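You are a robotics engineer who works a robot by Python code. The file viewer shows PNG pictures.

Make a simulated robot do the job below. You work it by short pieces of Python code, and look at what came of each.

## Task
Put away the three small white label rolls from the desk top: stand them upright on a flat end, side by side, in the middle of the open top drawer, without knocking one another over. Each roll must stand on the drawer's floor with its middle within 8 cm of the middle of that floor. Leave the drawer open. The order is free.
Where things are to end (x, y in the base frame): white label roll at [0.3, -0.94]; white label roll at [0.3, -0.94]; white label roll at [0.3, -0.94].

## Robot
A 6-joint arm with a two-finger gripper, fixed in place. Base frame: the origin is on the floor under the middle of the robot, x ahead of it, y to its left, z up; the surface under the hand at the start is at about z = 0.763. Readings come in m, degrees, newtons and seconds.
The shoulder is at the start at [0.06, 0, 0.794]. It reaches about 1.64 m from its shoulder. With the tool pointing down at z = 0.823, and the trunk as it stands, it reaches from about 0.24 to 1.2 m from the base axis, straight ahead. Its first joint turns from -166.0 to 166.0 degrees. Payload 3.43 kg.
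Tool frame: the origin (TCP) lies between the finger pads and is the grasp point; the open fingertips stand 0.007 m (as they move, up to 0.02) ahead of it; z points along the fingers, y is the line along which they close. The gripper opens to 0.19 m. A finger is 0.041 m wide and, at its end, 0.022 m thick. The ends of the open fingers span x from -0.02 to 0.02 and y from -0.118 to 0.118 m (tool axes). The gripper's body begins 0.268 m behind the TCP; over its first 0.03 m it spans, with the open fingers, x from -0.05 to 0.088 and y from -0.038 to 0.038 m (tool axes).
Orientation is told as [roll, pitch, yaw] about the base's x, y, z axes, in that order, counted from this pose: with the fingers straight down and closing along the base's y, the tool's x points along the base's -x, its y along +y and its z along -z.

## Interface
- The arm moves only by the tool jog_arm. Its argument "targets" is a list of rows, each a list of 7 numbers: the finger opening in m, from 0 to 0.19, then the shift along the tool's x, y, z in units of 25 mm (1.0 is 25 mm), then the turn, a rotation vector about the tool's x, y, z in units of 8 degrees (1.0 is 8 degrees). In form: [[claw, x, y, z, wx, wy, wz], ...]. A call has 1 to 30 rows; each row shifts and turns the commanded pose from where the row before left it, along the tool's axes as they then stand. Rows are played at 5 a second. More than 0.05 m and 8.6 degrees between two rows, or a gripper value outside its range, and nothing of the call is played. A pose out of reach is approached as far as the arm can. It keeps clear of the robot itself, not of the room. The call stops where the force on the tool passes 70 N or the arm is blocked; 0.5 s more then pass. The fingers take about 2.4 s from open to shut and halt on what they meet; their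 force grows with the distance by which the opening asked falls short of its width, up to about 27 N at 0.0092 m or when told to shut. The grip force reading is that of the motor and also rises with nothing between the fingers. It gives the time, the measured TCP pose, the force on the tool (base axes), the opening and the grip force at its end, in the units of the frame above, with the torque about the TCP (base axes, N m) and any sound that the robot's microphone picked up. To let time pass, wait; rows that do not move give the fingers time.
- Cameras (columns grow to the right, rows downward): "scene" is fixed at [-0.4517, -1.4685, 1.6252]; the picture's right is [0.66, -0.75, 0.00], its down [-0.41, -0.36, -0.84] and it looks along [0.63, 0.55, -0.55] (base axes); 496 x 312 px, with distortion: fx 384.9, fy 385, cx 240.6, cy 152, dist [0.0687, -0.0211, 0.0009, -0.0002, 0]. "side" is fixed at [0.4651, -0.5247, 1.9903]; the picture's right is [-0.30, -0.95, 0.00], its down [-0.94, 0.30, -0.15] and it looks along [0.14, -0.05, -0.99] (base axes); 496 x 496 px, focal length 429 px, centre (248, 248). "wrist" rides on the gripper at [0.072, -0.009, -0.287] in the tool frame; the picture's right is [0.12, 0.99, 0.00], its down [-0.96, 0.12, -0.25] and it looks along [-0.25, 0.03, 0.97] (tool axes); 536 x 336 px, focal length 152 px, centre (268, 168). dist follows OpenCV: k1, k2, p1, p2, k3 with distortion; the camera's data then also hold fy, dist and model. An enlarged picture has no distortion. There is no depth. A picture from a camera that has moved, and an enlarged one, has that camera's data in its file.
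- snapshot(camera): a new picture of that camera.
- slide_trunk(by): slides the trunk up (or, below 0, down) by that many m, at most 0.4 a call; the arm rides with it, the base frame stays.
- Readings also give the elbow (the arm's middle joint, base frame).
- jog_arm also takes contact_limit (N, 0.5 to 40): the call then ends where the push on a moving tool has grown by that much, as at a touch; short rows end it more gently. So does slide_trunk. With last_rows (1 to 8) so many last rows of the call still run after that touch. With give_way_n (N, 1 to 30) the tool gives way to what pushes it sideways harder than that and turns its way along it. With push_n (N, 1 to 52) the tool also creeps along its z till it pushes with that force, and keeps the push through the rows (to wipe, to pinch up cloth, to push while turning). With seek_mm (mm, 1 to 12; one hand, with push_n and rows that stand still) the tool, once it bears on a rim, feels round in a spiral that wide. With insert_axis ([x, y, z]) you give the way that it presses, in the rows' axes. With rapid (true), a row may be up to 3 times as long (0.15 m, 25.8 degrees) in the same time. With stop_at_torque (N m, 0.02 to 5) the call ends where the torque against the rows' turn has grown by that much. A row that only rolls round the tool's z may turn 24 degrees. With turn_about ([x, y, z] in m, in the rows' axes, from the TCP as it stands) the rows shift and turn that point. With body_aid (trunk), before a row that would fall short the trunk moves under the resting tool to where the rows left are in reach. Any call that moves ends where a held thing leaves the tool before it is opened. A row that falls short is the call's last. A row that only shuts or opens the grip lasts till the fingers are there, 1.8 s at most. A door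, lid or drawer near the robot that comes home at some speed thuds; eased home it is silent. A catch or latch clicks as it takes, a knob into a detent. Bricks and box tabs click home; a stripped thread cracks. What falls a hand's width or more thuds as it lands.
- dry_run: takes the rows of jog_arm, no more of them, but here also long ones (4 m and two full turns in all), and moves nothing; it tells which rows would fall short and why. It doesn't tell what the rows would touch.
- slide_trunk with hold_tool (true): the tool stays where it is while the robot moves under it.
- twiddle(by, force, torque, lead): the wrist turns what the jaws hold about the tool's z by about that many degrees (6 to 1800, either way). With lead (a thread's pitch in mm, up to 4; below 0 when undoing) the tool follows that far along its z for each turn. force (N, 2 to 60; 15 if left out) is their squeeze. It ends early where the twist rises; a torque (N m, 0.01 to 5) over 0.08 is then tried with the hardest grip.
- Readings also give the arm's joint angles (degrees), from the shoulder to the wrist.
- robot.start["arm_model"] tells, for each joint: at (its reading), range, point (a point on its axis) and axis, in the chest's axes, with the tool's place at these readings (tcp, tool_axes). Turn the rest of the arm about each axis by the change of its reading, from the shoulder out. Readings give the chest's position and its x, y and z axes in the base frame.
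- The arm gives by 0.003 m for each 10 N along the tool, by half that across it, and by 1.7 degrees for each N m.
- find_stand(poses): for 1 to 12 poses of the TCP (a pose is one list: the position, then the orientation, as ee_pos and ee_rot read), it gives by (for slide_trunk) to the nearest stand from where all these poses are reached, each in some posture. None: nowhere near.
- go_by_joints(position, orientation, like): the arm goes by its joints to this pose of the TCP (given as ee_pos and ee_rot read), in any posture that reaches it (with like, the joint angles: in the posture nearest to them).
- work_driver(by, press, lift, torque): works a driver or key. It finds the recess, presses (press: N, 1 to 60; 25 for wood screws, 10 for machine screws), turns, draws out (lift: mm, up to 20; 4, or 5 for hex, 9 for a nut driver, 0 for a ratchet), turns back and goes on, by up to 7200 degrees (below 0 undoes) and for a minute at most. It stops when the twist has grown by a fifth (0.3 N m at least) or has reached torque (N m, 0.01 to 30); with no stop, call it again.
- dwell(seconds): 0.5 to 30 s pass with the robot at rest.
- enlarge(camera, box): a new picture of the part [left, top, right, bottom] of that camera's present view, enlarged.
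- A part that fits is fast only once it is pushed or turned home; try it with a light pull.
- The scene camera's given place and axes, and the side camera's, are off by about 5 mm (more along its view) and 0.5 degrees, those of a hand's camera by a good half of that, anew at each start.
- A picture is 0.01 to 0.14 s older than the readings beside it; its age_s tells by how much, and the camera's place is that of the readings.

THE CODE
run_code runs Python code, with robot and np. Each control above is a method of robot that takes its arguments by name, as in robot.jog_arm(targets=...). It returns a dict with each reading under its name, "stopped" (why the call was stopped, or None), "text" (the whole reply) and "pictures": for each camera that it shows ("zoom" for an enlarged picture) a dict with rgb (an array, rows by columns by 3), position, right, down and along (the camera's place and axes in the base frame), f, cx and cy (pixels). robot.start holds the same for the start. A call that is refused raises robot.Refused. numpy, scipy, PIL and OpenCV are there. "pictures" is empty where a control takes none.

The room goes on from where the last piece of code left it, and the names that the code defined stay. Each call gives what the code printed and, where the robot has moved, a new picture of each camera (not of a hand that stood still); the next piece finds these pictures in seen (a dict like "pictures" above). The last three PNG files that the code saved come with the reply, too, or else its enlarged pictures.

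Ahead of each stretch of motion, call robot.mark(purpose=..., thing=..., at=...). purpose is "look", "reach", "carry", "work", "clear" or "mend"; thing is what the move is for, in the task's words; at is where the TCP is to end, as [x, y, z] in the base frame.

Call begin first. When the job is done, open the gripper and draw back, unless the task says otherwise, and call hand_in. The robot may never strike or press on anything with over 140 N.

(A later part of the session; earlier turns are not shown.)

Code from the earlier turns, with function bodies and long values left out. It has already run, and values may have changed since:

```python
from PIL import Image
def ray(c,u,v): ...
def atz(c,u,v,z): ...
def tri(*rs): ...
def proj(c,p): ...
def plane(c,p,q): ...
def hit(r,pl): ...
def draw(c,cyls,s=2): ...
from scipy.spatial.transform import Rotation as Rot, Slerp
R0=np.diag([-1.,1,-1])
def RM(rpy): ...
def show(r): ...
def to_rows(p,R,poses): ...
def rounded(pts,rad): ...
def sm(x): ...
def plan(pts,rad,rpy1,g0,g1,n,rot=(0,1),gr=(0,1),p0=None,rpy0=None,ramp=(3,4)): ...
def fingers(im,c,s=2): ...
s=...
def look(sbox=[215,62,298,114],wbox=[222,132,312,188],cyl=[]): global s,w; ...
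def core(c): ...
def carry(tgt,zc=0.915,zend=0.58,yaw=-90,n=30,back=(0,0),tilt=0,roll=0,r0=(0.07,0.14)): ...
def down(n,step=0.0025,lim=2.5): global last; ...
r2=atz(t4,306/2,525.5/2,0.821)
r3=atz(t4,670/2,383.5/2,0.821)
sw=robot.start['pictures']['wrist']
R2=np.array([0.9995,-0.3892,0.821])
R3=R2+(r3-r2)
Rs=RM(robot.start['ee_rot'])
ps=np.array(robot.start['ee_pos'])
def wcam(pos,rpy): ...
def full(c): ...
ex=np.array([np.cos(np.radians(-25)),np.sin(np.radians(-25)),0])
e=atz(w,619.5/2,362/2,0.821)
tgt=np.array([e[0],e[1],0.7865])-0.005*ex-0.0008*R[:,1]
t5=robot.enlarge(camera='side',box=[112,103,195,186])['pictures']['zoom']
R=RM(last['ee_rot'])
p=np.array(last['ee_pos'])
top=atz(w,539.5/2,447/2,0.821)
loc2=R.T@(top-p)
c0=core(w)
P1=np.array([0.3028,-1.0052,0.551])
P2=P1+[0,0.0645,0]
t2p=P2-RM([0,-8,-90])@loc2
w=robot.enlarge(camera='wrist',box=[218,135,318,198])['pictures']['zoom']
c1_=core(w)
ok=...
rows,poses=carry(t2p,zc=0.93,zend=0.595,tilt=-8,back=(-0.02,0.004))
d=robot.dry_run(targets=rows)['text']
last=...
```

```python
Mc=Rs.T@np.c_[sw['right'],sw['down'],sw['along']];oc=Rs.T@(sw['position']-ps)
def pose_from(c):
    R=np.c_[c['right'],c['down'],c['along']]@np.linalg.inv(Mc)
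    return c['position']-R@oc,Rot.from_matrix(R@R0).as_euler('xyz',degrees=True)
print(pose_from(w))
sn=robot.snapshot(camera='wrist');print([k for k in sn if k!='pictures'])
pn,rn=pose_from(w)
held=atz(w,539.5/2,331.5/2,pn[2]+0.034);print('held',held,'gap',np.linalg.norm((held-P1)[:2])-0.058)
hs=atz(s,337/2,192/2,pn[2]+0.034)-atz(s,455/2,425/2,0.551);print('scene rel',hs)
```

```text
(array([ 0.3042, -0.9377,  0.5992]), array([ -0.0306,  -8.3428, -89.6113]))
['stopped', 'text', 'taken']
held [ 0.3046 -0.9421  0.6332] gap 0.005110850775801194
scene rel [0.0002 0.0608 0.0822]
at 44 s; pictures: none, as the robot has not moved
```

```python
tx,ty=0.3028,-0.9347
robot.mark(purpose='carry',thing='white label roll',at=[tx,ty,0.517])
def lower(tx,ty,rpy,pn,rn,zmid=0.58,zslow=0.525,zend=0.510):
    global last
    poses=[]
    n1=max(2,int(np.ceil((pn[2]-zmid)/0.0048)))
    for i in range(1,n1+1):
        f=i/n1;poses.append((pn+(np.array([tx,ty,zmid])-pn)*f,RM(rn+(np.array(rpy)-rn)*f),0.0))
    for z in np.linspace(zmid,zslow,int(np.ceil((zmid-zslow)/0.005))+1)[1:]: poses.append((np.array([tx,ty,z]),RM(rpy),0.0))
    for z in np.linspace(zslow,zend,int(round((zslow-zend)/0.0025))+1)[1:]: poses.append((np.array([tx,ty,z]),RM(rpy),0.0))
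    last=robot.jog_arm(targets=to_rows(pn,RM(rn),poses),contact_limit=2.5);show(last)
lower(tx,ty,[-0.05,-8.1,-89.8],pn,rn)
look(sbox=[240,243,323,295],wbox=[208,140,328,215],cyl=[(P1,0.029,0.061)])
```

```text
stopped stopped in row 19: the force on the tool changed by as much as was asked; the commanded pose now lies on the row's line, as far along as the tool got; time_s 48.4; ee_pos [0.3033, -0.9361, 0.518]; ee_rot [-0.1, -8.3, -90.1]; wrist_force [-0.1, -1.4, -1.6]; ft_torque [-0.02, 0.01, -0.02]; gripper_width 0.0584; grasp_force 25.7; joint angles [74.5, 43.9, 0.0, 93.1, -4.1, 35.0, 18.9]; elbow [0.2035, -0.5057, 1.2708]; 
["joints allow a turn about the tool's z of: [150.0, -190.0]", "stopped in row 19: the force on the tool changed by as much as was asked; the commanded pose now lies on the row's line, as far along as the tool got"]
at 48 s; pictures: scene, wrist, side, w1.png, s1.png
```

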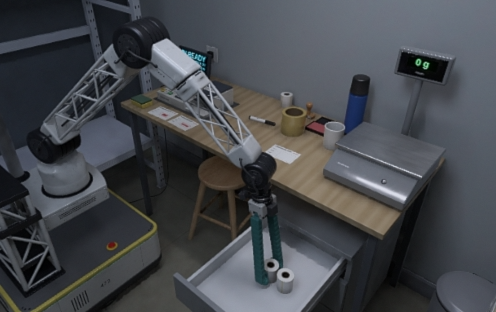

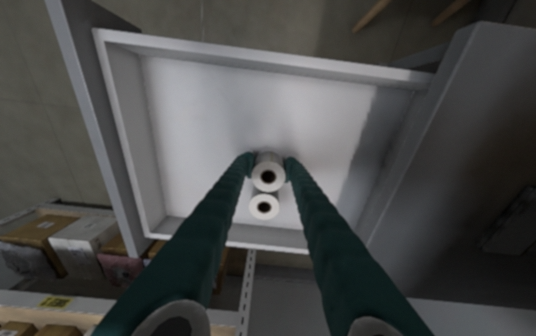

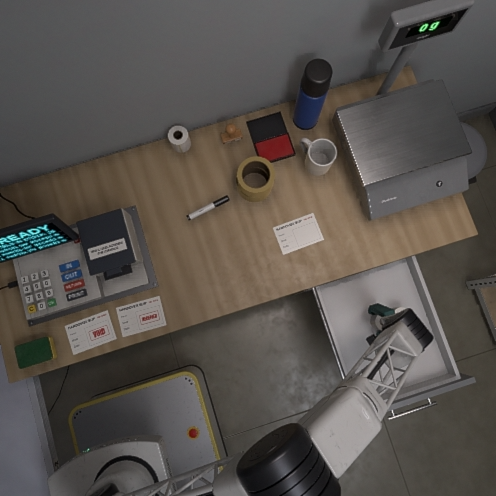

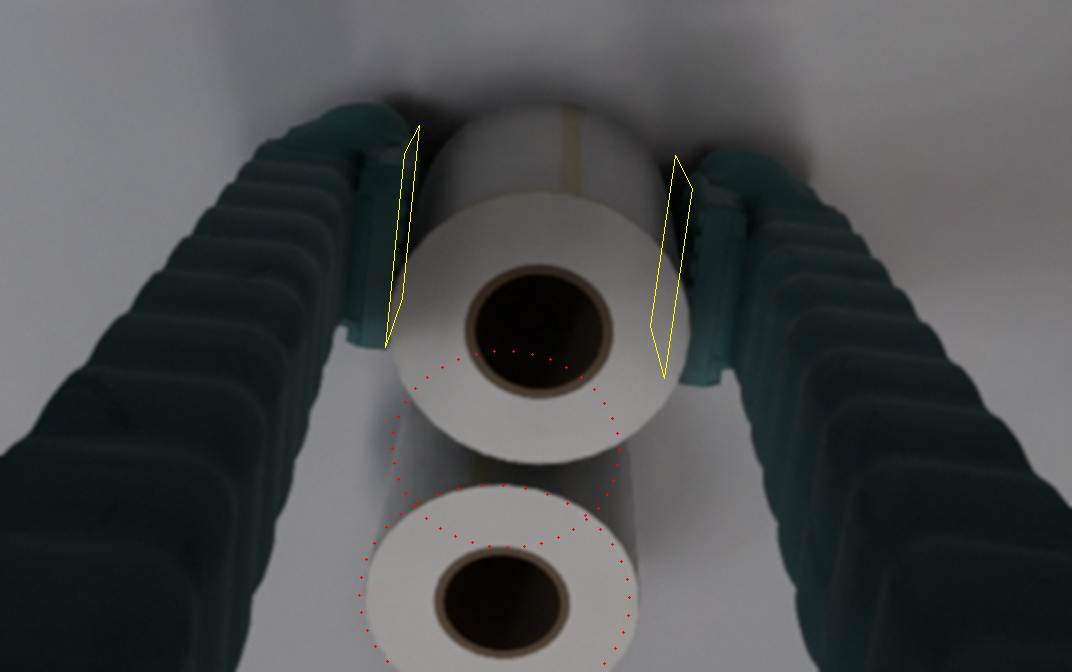

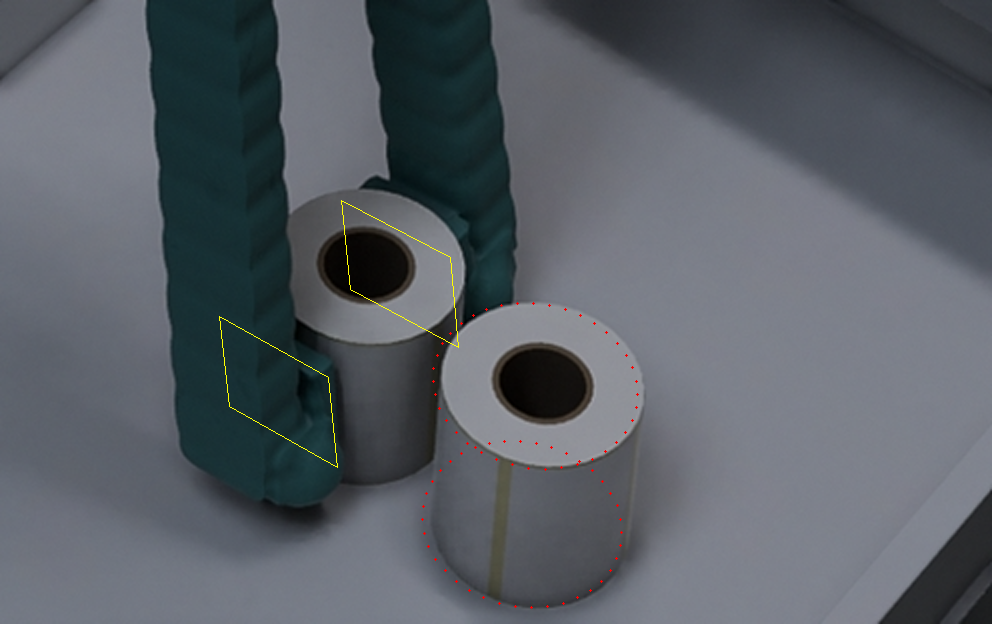

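```python
P2=atz(w,539.5/2,331.5/2,0.5515);print(P2,atz(w,502/2,602/2,0.551))
R3=e+(r3-r2);print(R3)
rpy3=[0,-8,-6];Q=RM(rpy3)
ex=np.array([np.cos(np.radians(-6)),np.sin(np.radians(-6)),0])
g3=np.array([R3[0],R3[1],0.7865])-0.003*ex
pre=g3-Q[:,2]*0.07
p=np.array(last['ee_pos'])
up=p+[0,0.004,0.075]
rowsA=[[0.078,0,0,0,0,0,0]]+plan([up],[],last['ee_rot'],0.078,0.078,4,ramp=(3,1))[0]
robot.mark(purpose='clear',thing='white label roll',at=list(map(float,up)))
last=robot.jog_arm(targets=rowsA);show(last)
wr2=robot.enlarge(camera='wrist',box=[198,135,338,223])['pictures']['zoom']
Image.fromarray(draw(wr2,[(P1,0.029,0.061),(P2,0.029,0.061)])).save('wr.png')
if last['stopped'] is None and last['gripper_width']>0.07:
    rowsB,poses=plan([[up[0],up[1],0.92],pre-Q[:,2]*0.10,pre],[(0.25,0.25),(0.12,0.08)],rpy3,0.078,0.078,30,rot=(0.1,0.85),ramp=(2,5))
    robot.mark(purpose='reach',thing='white label roll',at=list(map(float,g3)))
    last=robot.jog_arm(targets=rowsB);show(last)
    look(sbox=[245,66,328,118],wbox=[205,130,315,199],cyl=[(R3,0.029,0.061)])
```

```text
[ 0.3049 -0.9401  0.5515] [ 0.3046 -1.0055  0.551 ]
[ 1.0068 -0.481   0.821 ]
len 0.075 max step 0.0294 max turn 0.00
stopped None; time_s 50.4; ee_pos [0.3015, -0.932, 0.5929]; ee_rot [-0.1, -7.8, -90.1]; wrist_force [0.1, -0.2, -0.3]; ft_torque [0.0, -0.01, -0.01]; gripper_width 0.0776; grasp_force 0.1; joint angles [74.5, 39.9, 0.0, 91.2, -3.2, 41.3, 17.9]; elbow [0.1912, -0.4707, 1.3066]; 
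["joints allow a turn about the tool's z of: [150.0, -190.0]"]
len 1.120 max step 0.0418 max turn 6.27
stopped None; time_s 56.8; ee_pos [0.9943, -0.4781, 0.8554]; ee_rot [-0.1, -8.0, -6.1]; wrist_force [-0.2, -0.4, -0.2]; ft_torque [0.01, 0.01, 0.01]; gripper_width 0.0776; grasp_force 0.1; joint angles [28.3, 39.1, 0.0, 61.4, 3.2, 72.0, -23.0]; elbow [0.4831, -0.2282, 1.3128]; 
["joints allow a turn about the tool's z of: [190.0, -150.0]"]
at 57 s; pictures: scene, wrist, side, wr.png, w1.png, s1.png
```

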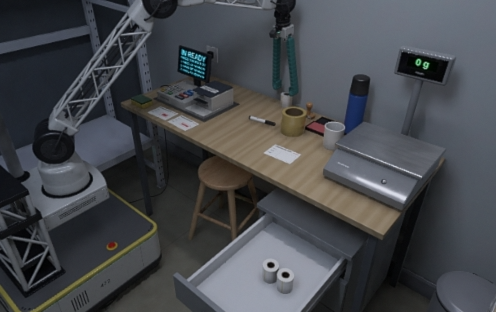

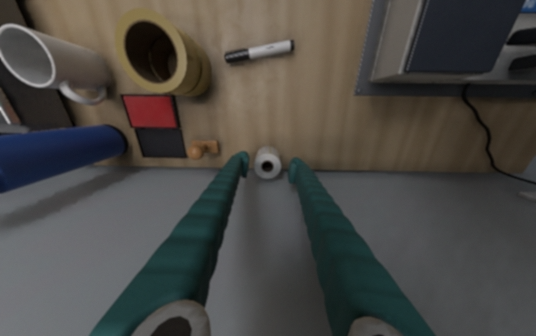

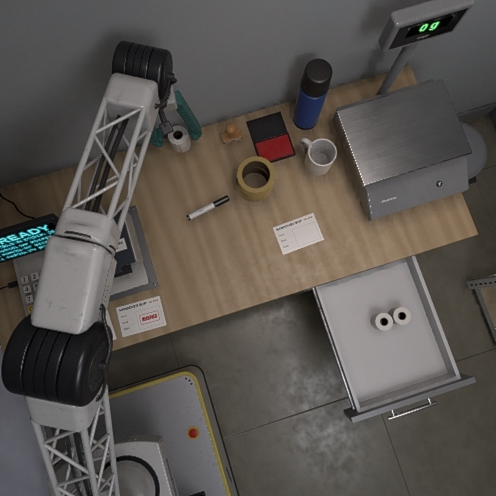

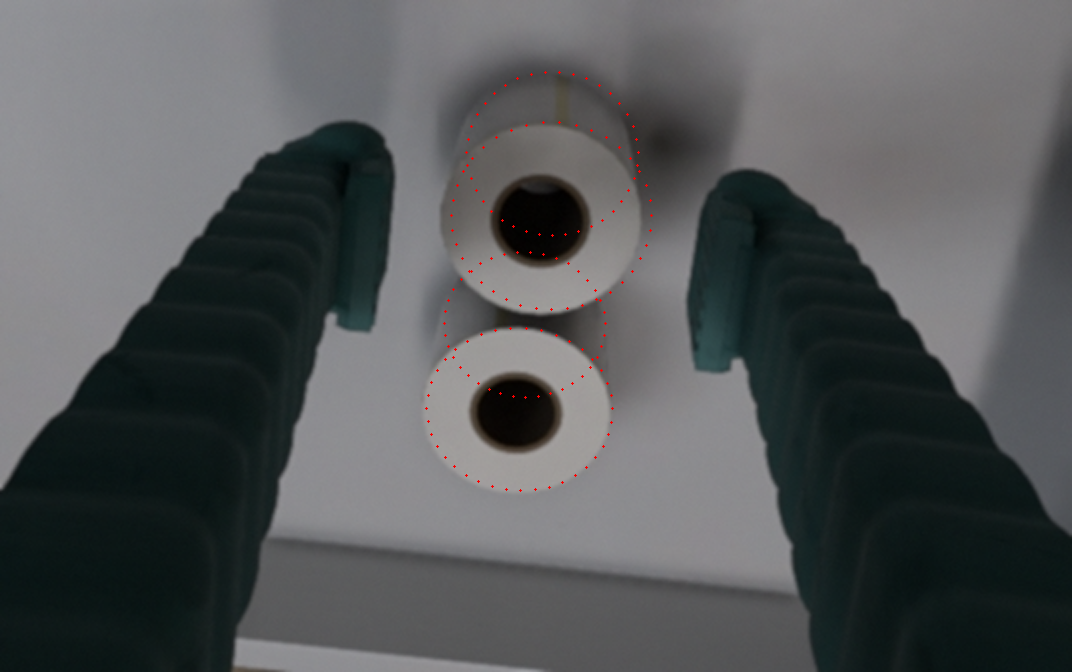

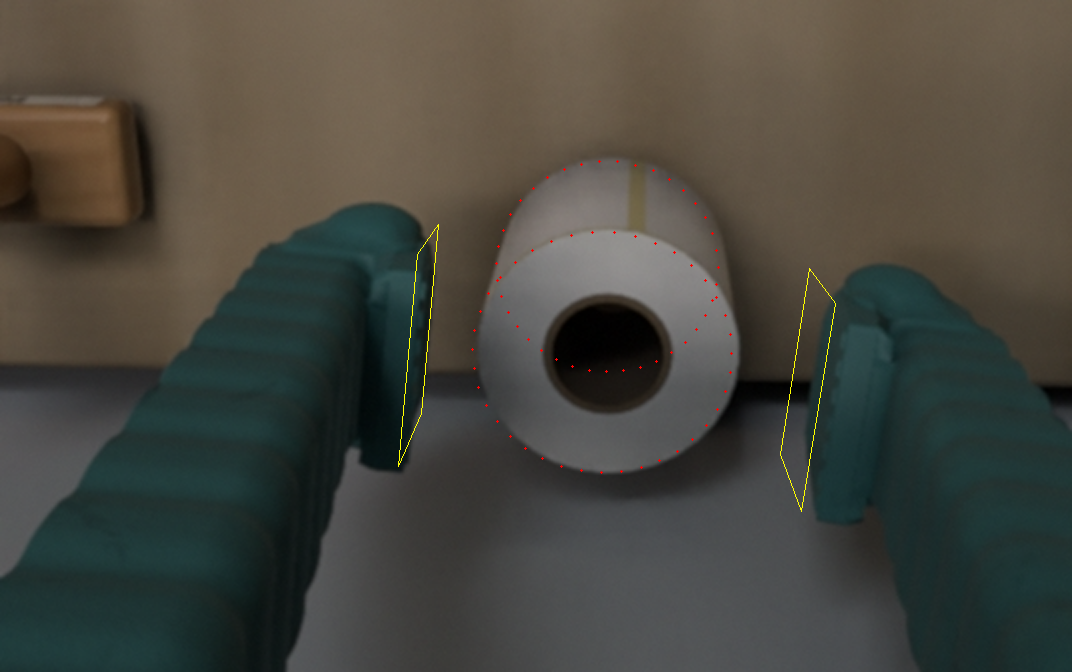

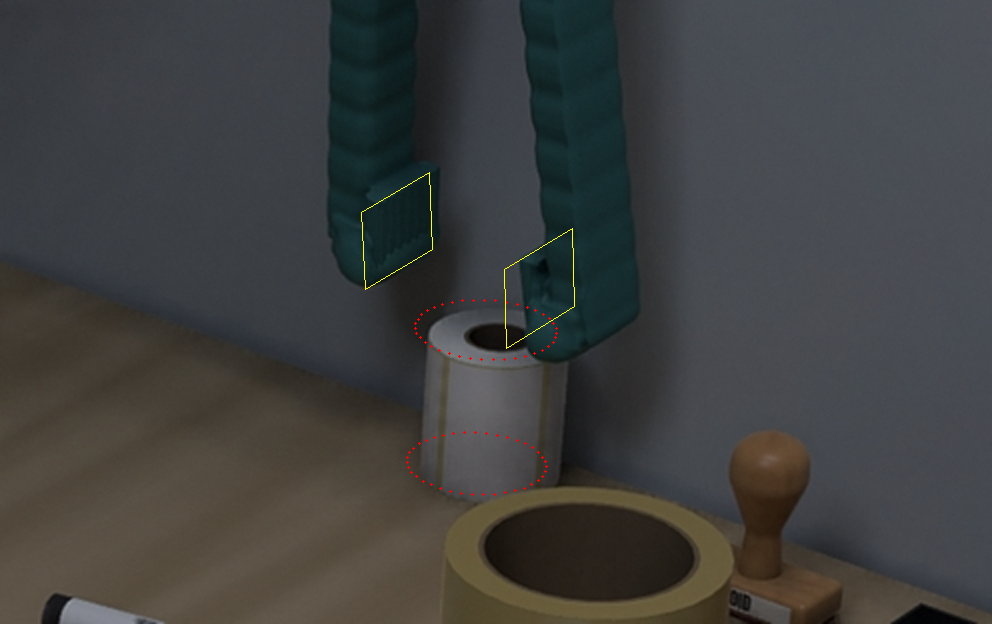

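```python
R=RM(last['ee_rot']);p=np.array(last['ee_pos'])
e3=atz(w,608.5/2,353/2,0.821);print(e3,R.T@(e3-p))
tgt=np.array([e3[0],e3[1],0.7865])-0.003*ex-0.0012*R[:,1];print(tgt,R.T@(tgt-p))
robot.mark(purpose='reach',thing='white label roll',at=list(map(float,tgt)))
rows,poses=plan([tgt],[],last['ee_rot'],0.078,0.078,7,ramp=(2,4))
last=robot.jog_arm(targets=rows+[[0.0,0,0,0,0,0,0]]);show(last)
look(sbox=[245,66,328,118],wbox=[218,135,318,198],cyl=[(e3,0.029,0.061)])
t6=robot.enlarge(camera='side',box=[340,275,423,358])['pictures']['zoom']
Image.fromarray(draw(t6,[])).save('t2.png')
```

```text
[ 1.0061 -0.4795  0.821 ] [-0.007  -0.0001  0.0357]
[ 1.003  -0.4804  0.7865] [ 0.0008 -0.0012  0.0695]
len 0.069 max step 0.0162 max turn 0.00
stopped None; time_s 59.8; ee_pos [1.0035, -0.4808, 0.7866]; ee_rot [-0.1, -7.8, -6.0]; wrist_force [-0.2, 0.5, 1.1]; ft_torque [0.07, -0.04, 0.01]; gripper_width 0.0582; grasp_force 26.2; joint angles [28.1, 41.1, 0.0, 65.2, 3.1, 66.5, -23.2]; elbow [0.501, -0.2346, 1.2962]; 
["joints allow a turn about the tool's z of: [190.0, -150.0]"]
at 60 s; pictures: scene, wrist, side, w1.png, s1.png, t2.png
```

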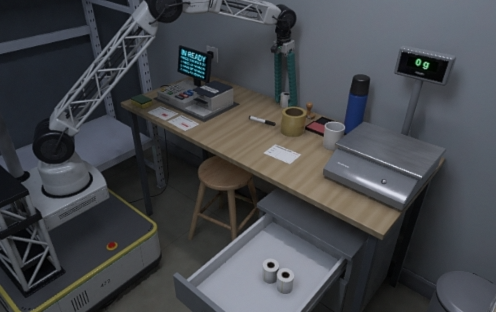

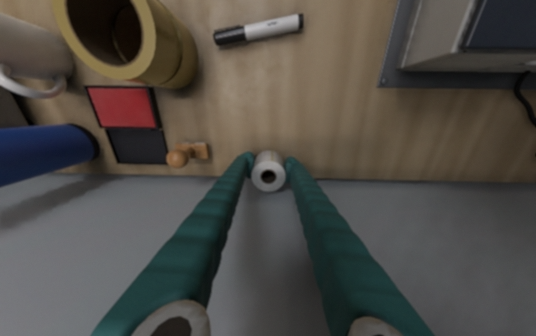

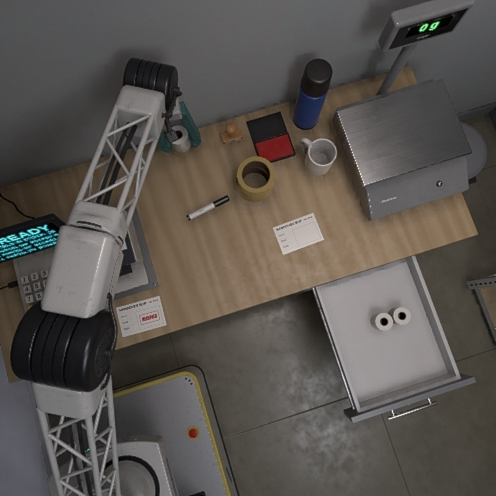

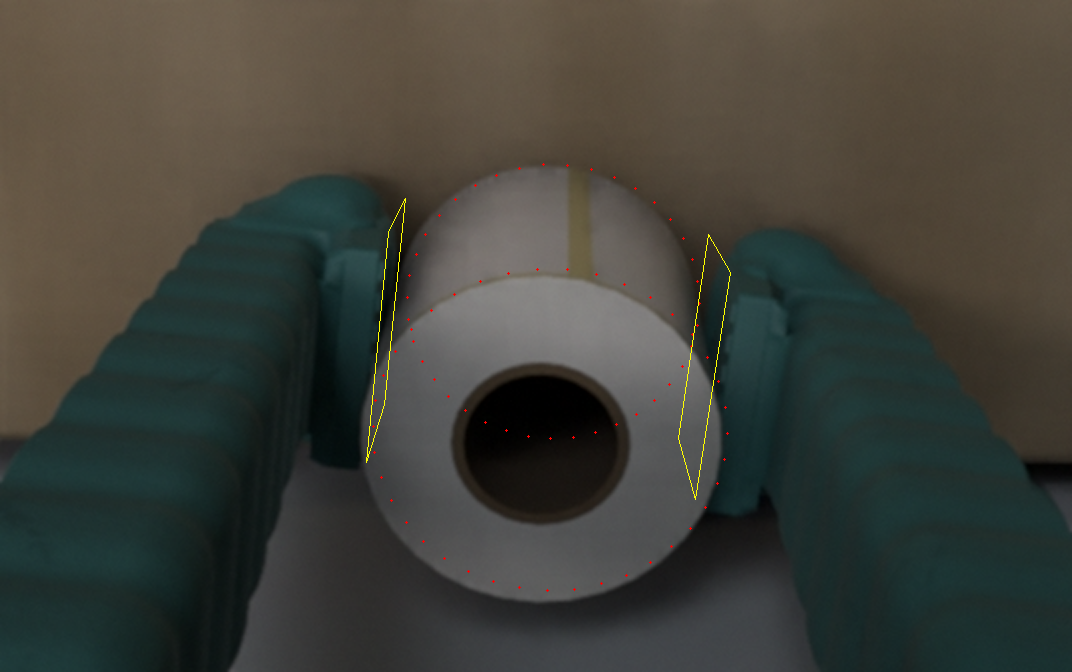

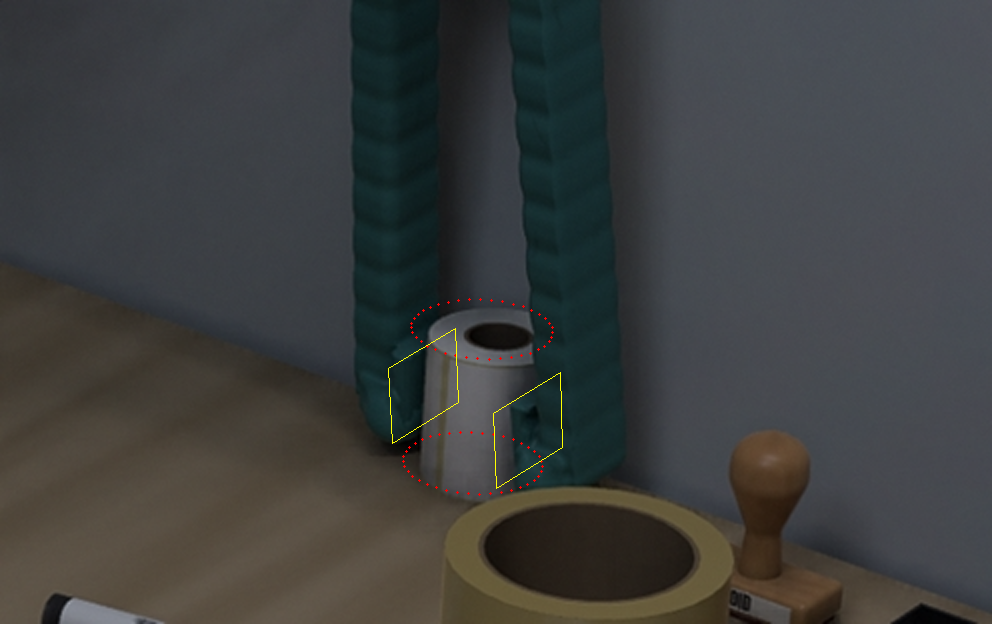

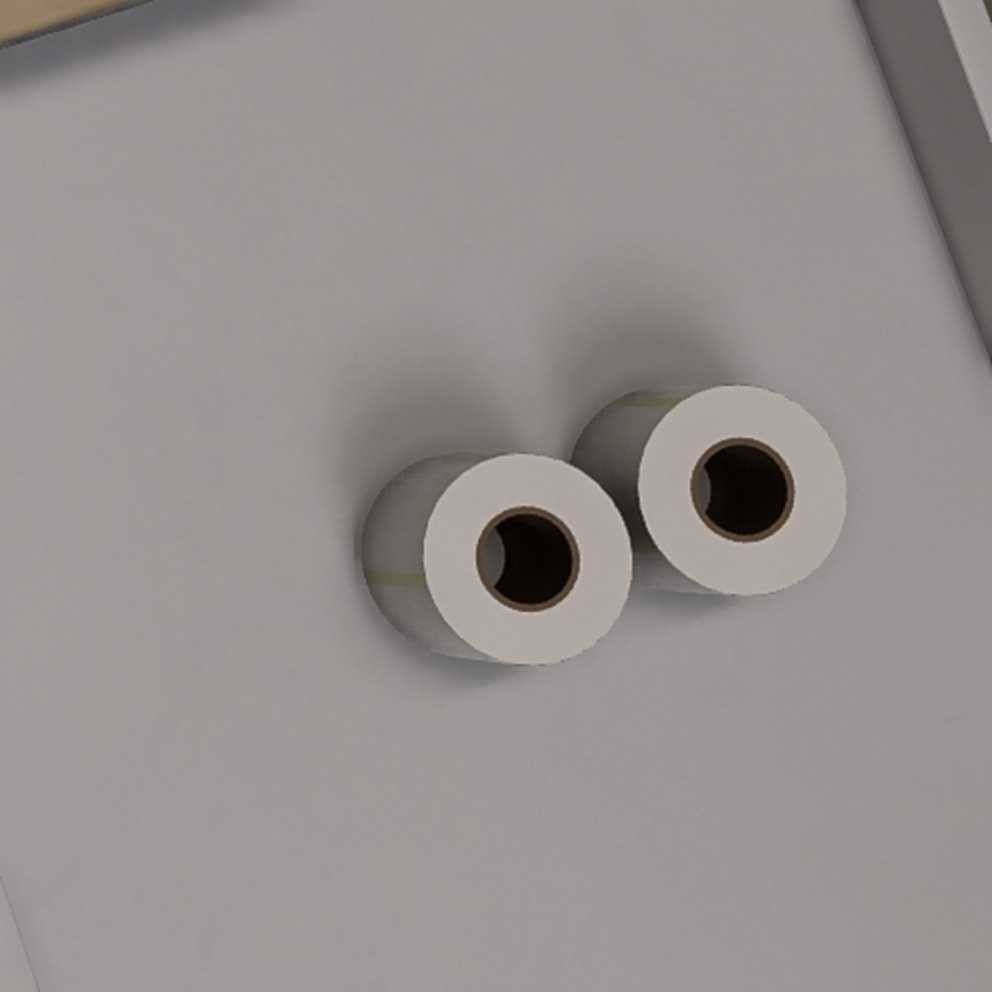

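```python
print(atz(t6,528/2,559/2,0.551),atz(t6,742.5/2,490/2,0.551))
R=RM(last['ee_rot']);p=np.array(last['ee_pos'])
top=atz(w,541/2,443/2,0.821);loc3=R.T@(top-p);print(loc3)
P2=np.array([0.3028,-0.9408,0.551]);P3=P2+[0,0.0645,0]
t3p=P3-RM([0,-7.8,-90])@loc3;print(t3p)
robot.mark(purpose='carry',thing='white label roll',at=list(map(float,t3p)))
rows,poses=plan([p-R[:,2]*0.035],[],last['ee_rot'],0,0,5,ramp=(3,1))
last=robot.jog_arm(targets=rows);show(last)
if last['stopped'] is None and last['gripper_width']>0.0575 and last['grasp_force']>22:
    rows,poses=carry(t3p,zc=0.955,zend=0.595,tilt=-7.8,back=(-0.02,0.004),r0=(0.085,0.12))
    print(np.array([q for q,_,_ in poses[3:10]]))
    d=robot.dry_run(targets=rows)['text'];print(d)
    if 'every row is in reach' in d:
        last=robot.jog_arm(targets=rows);show(last)
look(sbox=[222,222,342,297],wbox=[198,140,338,228],cyl=[(P1,0.029,0.061),(P2,0.029,0.061)])
```

```text
[ 0.3054 -0.9468  0.551 ] [ 0.3052 -1.0101  0.551 ]
[-0.0085  0.0003 -0.0336]
[ 0.3025 -0.8724  0.5166]
len 0.035 max step 0.0106 max turn 0.00
stopped None; time_s 61.3; ee_pos [0.9985, -0.4804, 0.8215]; ee_rot [-0.2, -7.7, -6.0]; wrist_force [0.0, -0.9, -0.9]; ft_torque [0.02, 0.02, -0.01]; gripper_width 0.0582; grasp_force 26.5; joint angles [28.2, 40.1, 0.0, 63.2, 2.9, 69.5, -23.0]; elbow [0.4931, -0.2321, 1.3024]; 
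["joints allow a turn about the tool's z of: [190.0, -150.0]"]
len 1.118 max step 0.0433 max turn 5.80
[[ 0.9844 -0.4798  0.8963]
 [ 0.9619 -0.4892  0.9282]
 [ 0.927  -0.5074  0.9457]
 [ 0.8896 -0.5285  0.9506]
 [ 0.8522 -0.5504  0.9494]
 [ 0.8148 -0.5723  0.9477]
 [ 0.7775 -0.5942  0.9461]]
every row is in reach
stopped None; time_s 67.7; ee_pos [0.3051, -0.8735, 0.5895]; ee_rot [0.3, -7.6, -90.1]; wrist_force [0.1, -0.8, -1.6]; ft_torque [0.04, 0.02, -0.04]; gripper_width 0.0582; grasp_force 26.8; joint angles [73.5, 36.6, 0.0, 98.8, -3.1, 37.3, 18.8]; elbow [0.1888, -0.4405, 1.331]; 
["joints allow a turn about the tool's z of: [150.0, -190.0]"]
at 68 s; pictures: scene, wrist, side, w1.png, s1.png
```

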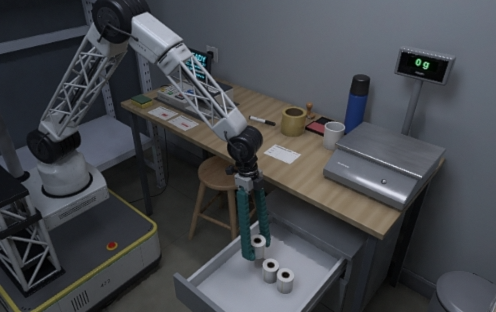

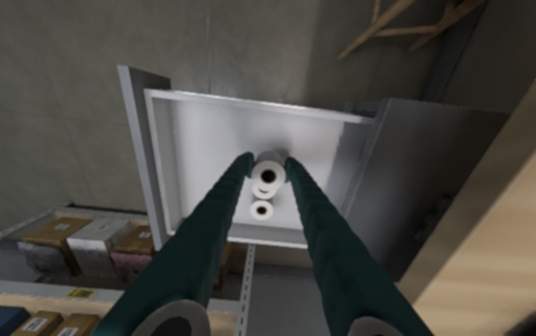

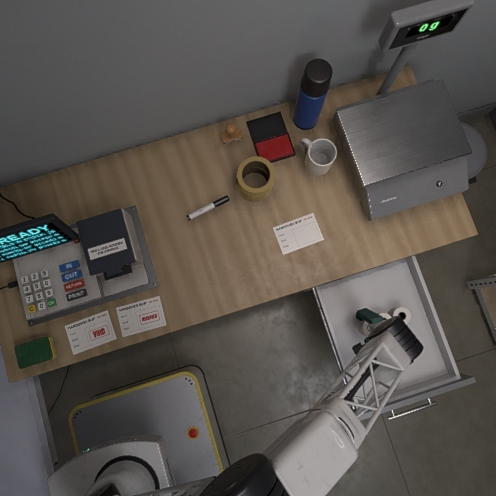

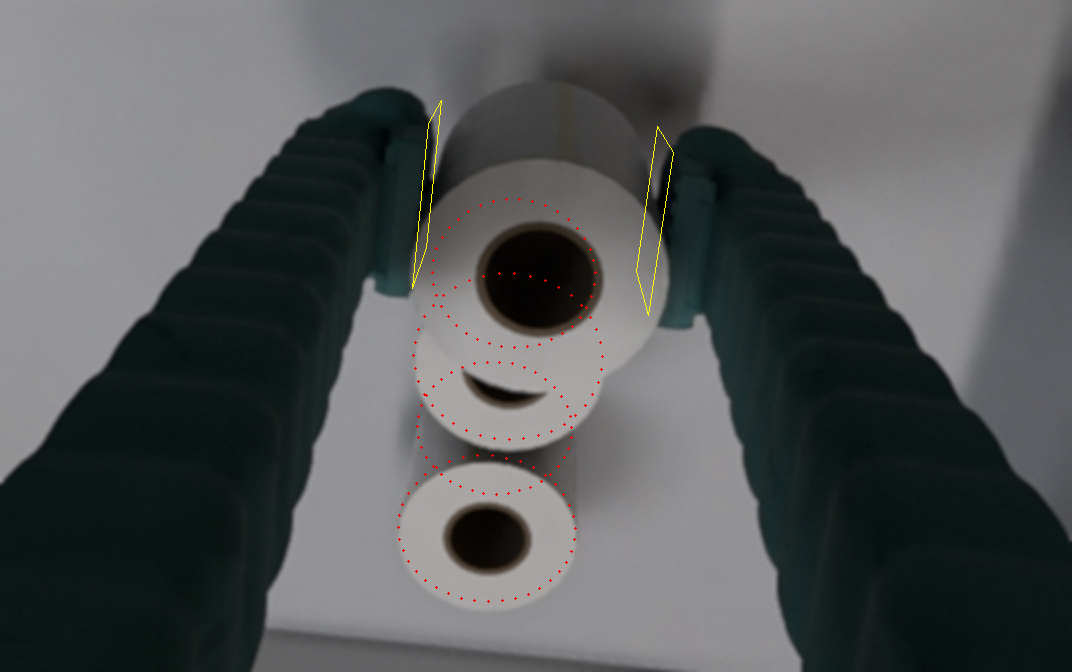

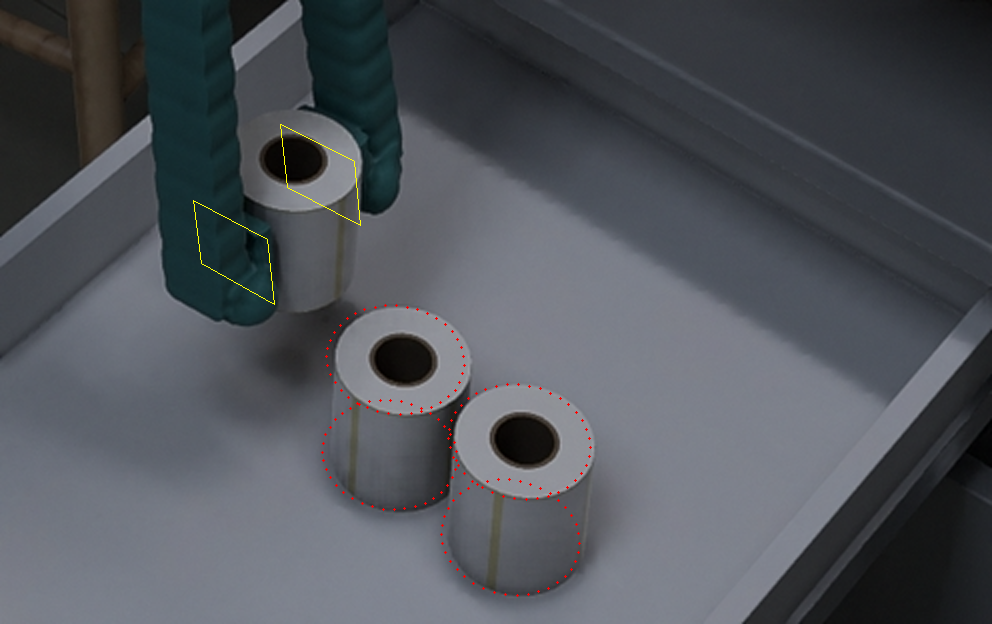

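```python
pn,rn=pose_from(w);print(pn,rn)
held=atz(w,540/2,279.5/2,pn[2]+0.034);far=atz(w,487.5/2,539/2,0.551);print(held,far,held-far)
print('scene rel',atz(s,293.5/2,159/2,pn[2]+0.034)-atz(s,403.5/2,360/2,0.551))
tx,ty=0.3030,-0.8728
robot.mark(purpose='carry',thing='white label roll',at=[tx,ty,0.517])
lower(tx,ty,[0.0,-7.75,-90.1],pn,rn,zmid=0.576,zend=0.5075)
look(sbox=[225,235,325,298],wbox=[188,140,348,250],cyl=[(P1,0.029,0.061),(P2,0.029,0.061)])
```

```text
[ 0.3056 -0.8742  0.5911] [  0.306   -7.5107 -90.0299]
[ 0.3059 -0.8783  0.6251] [ 0.3036 -1.0086  0.551 ] [0.0023 0.1303 0.0741]
scene rel [0.002  0.0639 0.0741]
stopped stopped in row 20: the force on the tool changed by as much as was asked; the commanded pose now lies on the row's line, as far along as the tool got; time_s 72.3; ee_pos [0.301, -0.8737, 0.5166]; ee_rot [0.2, -8.2, -90.1]; wrist_force [0.1, 0.5, -1.1]; ft_torque [-0.02, -0.02, 0.01]; gripper_width 0.0582; grasp_force 26.6; joint angles [73.6, 40.4, 0.0, 101.5, -4.1, 30.3, 19.8]; elbow [0.1978, -0.4736, 1.3006]; 
["joints allow a turn about the tool's z of: [150.0, -190.0]", "stopped in row 20: the force on the tool changed by as much as was asked; the commanded pose now lies on the row's line, as far along as the tool got"]
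at 72 s; pictures: scene, wrist, side, w1.png, s1.png
```

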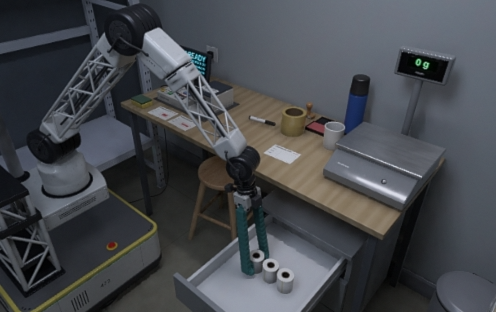

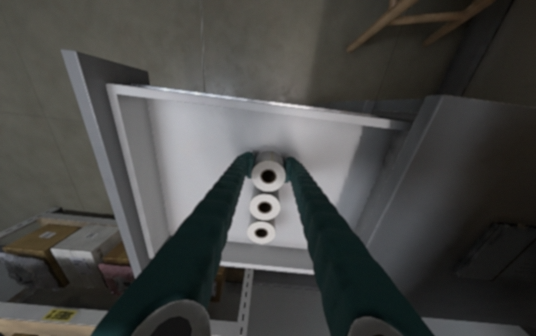

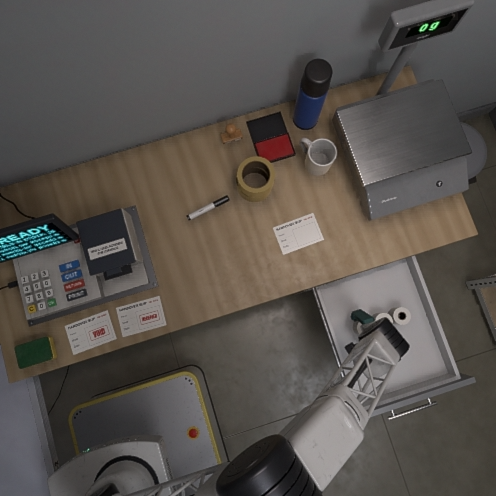

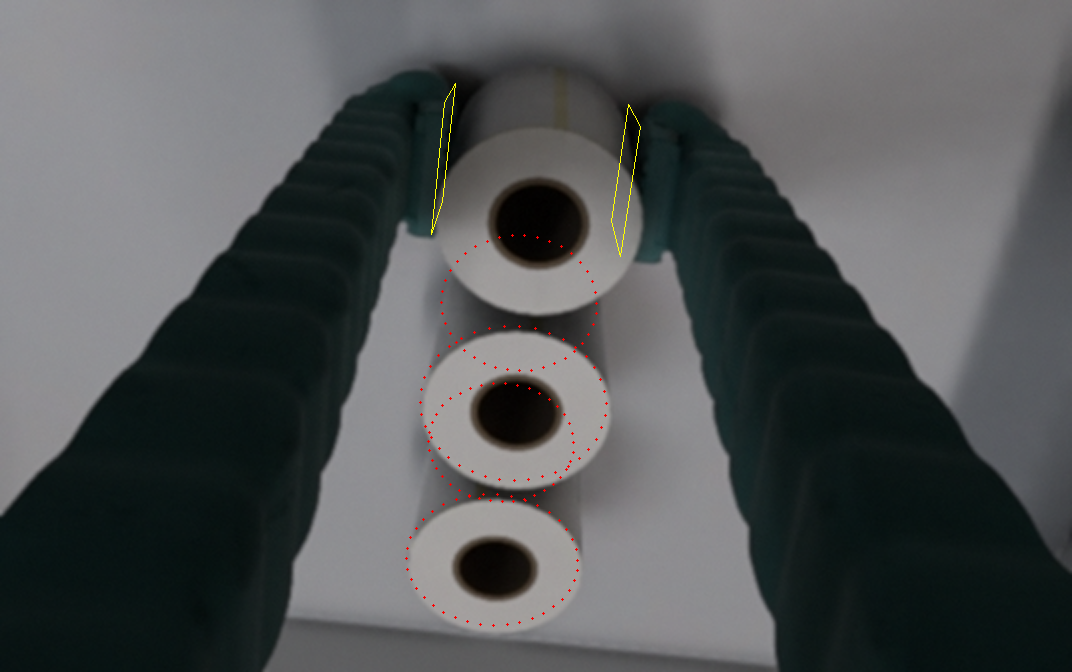

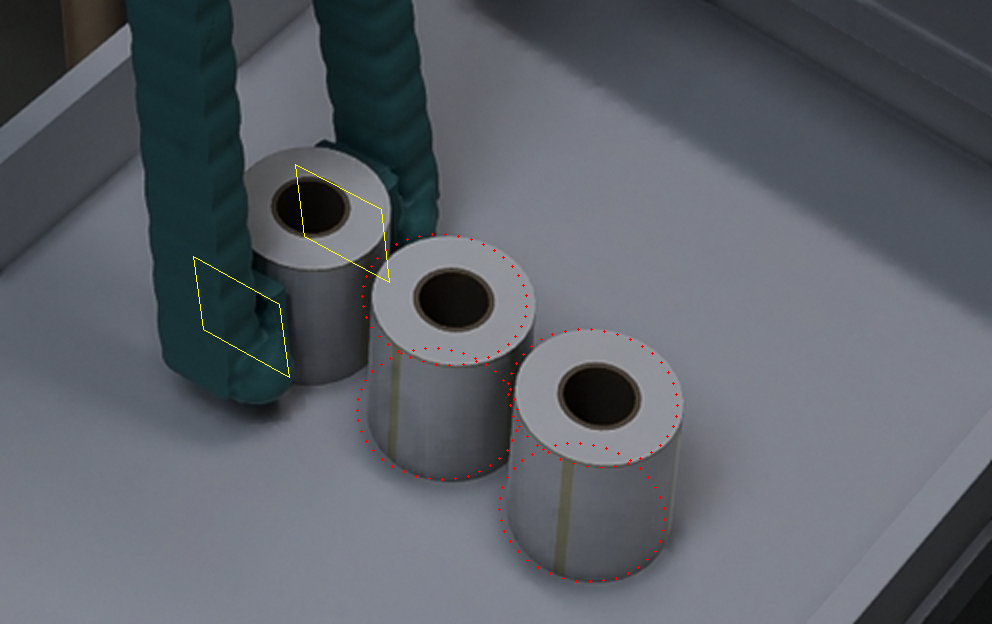

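```python
p=np.array(last['ee_pos']);R=RM(last['ee_rot'])
up=p-R[:,2]*0.26
rows=plan([up],[],last['ee_rot'],0.085,0.085,10,ramp=(4,3))[0]
for r_ in rows[4:]: r_[0]=0.15
robot.mark(purpose='clear',thing='white label roll',at=list(map(float,up)))
last=robot.jog_arm(targets=[[0.085,0,0,0,0,0,0]]+rows);show(last)
sf=robot.enlarge(camera='scene',box=[165,180,375,312])['pictures']['zoom']
Image.fromarray(draw(sf,[])).save('sf.png')
wf=robot.enlarge(camera='wrist',box=[178,105,358,218])['pictures']['zoom']
Image.fromarray(draw(wf,[])).save('wf.png')
tf=robot.enlarge(camera='side',box=[0,0,496,496])['pictures']['zoom']
Image.fromarray(np.hstack([robot.start['pictures']['side']['rgb'],tf['rgb']])).save('tf.png')
```

```text
len 0.260 max step 0.0382 max turn 0.00
stopped None; time_s 75.5; ee_pos [0.3005, -0.8347, 0.7745]; ee_rot [0.1, -8.1, -90.0]; wrist_force [-0.2, 0.6, 1.1]; ft_torque [-0.03, 0.01, -0.02]; gripper_width 0.1499; grasp_force 0.0; joint angles [72.8, 25.7, 0.0, 95.5, -3.0, 51.1, 18.8]; elbow [0.1649, -0.3352, 1.411]; 
["joints allow a turn about the tool's z of: [150.0, -190.0]"]
at 75 s; pictures: scene, wrist, side, sf.png, wf.png, tf.png
```

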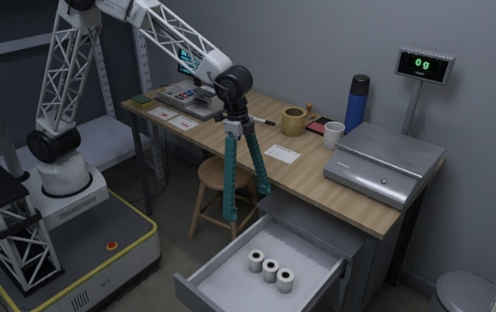

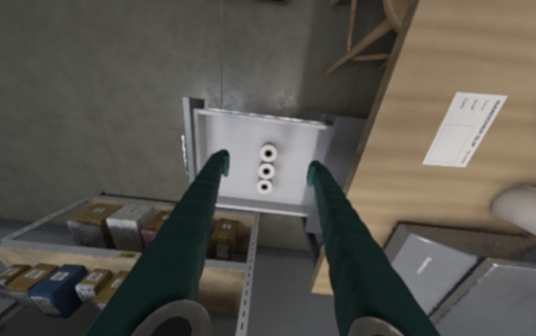

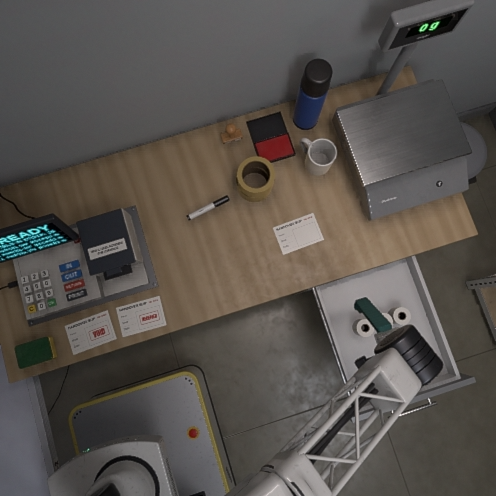

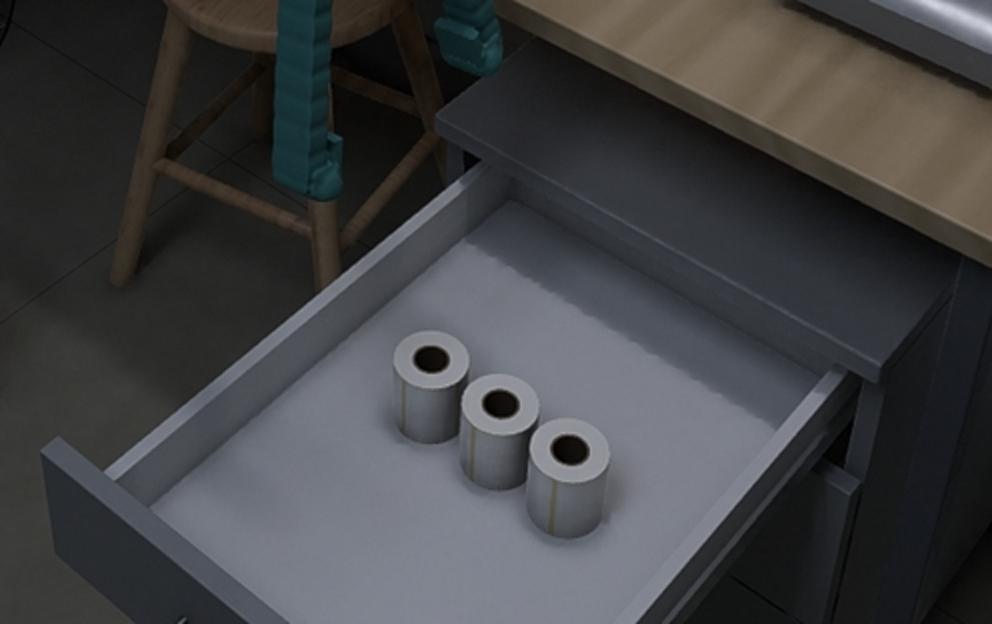

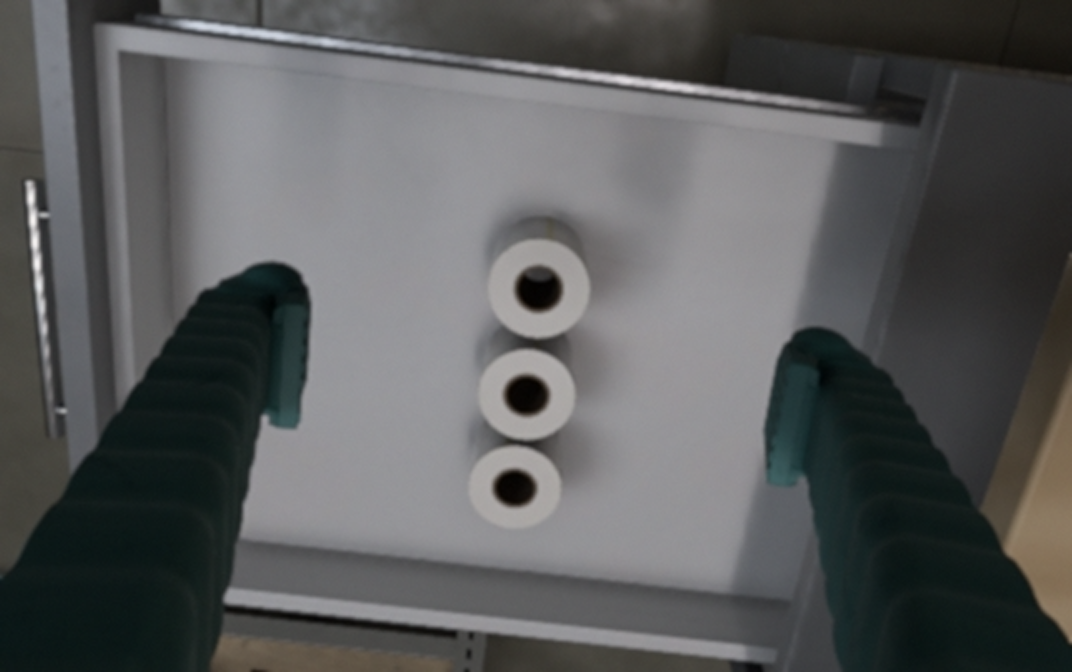

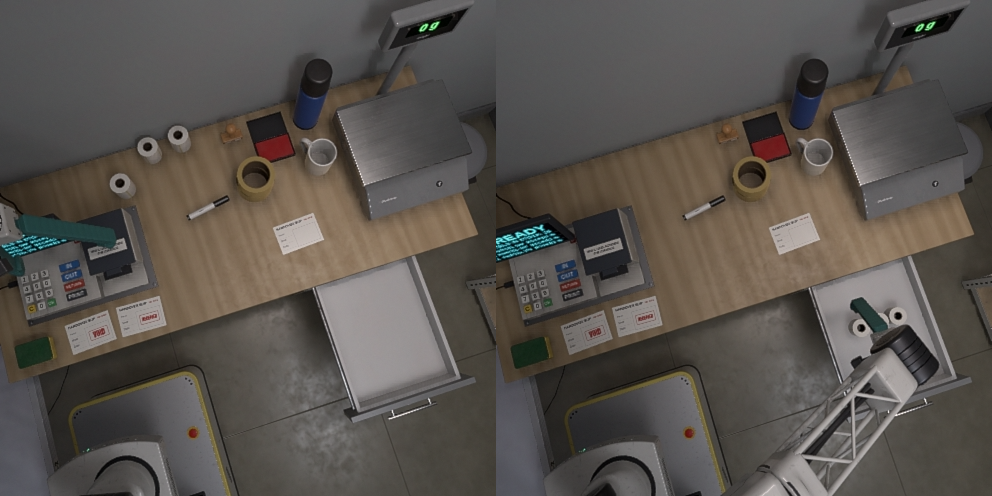

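```python
ya=atz(wf,119/2,52/2,0.551)[1];yb=atz(wf,520/2,617/2,0.551)[1];mid=np.array([0.303,(ya+yb)/2]);print(ya,yb,mid)
for a,b in [((538.5,288),(431,359)),((526.5,395),(500,404)),((515,488),(569,450))]:
    A_=atz(wf,a[0]/2,a[1]/2,0.551);B_=atz(sf,b[0]/2,b[1]/2,0.551)
    print(A_,round(np.linalg.norm(A_[:2]-mid),4),B_,round(np.linalg.norm(B_[:2]-[0.304,-0.945]),4),round(np.linalg.norm(A_[:2]-[0.3,-0.94]),4))
```

```text
-0.7749020710390401 -1.1040316629928628 [ 0.303  -0.9395]
[ 0.3036 -0.8752  0.551 ] 0.0643 [ 0.3037 -0.878   0.551 ] 0.067 0.0649
[ 0.3045 -0.9425  0.551 ] 0.0034 [ 0.3041 -0.9437  0.551 ] 0.0013 0.0051
[ 0.3046 -1.0067  0.551 ] 0.0673 [ 0.3038 -1.0066  0.551 ] 0.0616 0.0669
at 75 s; pictures: none, as the robot has not moved
```

Request:
hand_in()

```text
Handed in.
```

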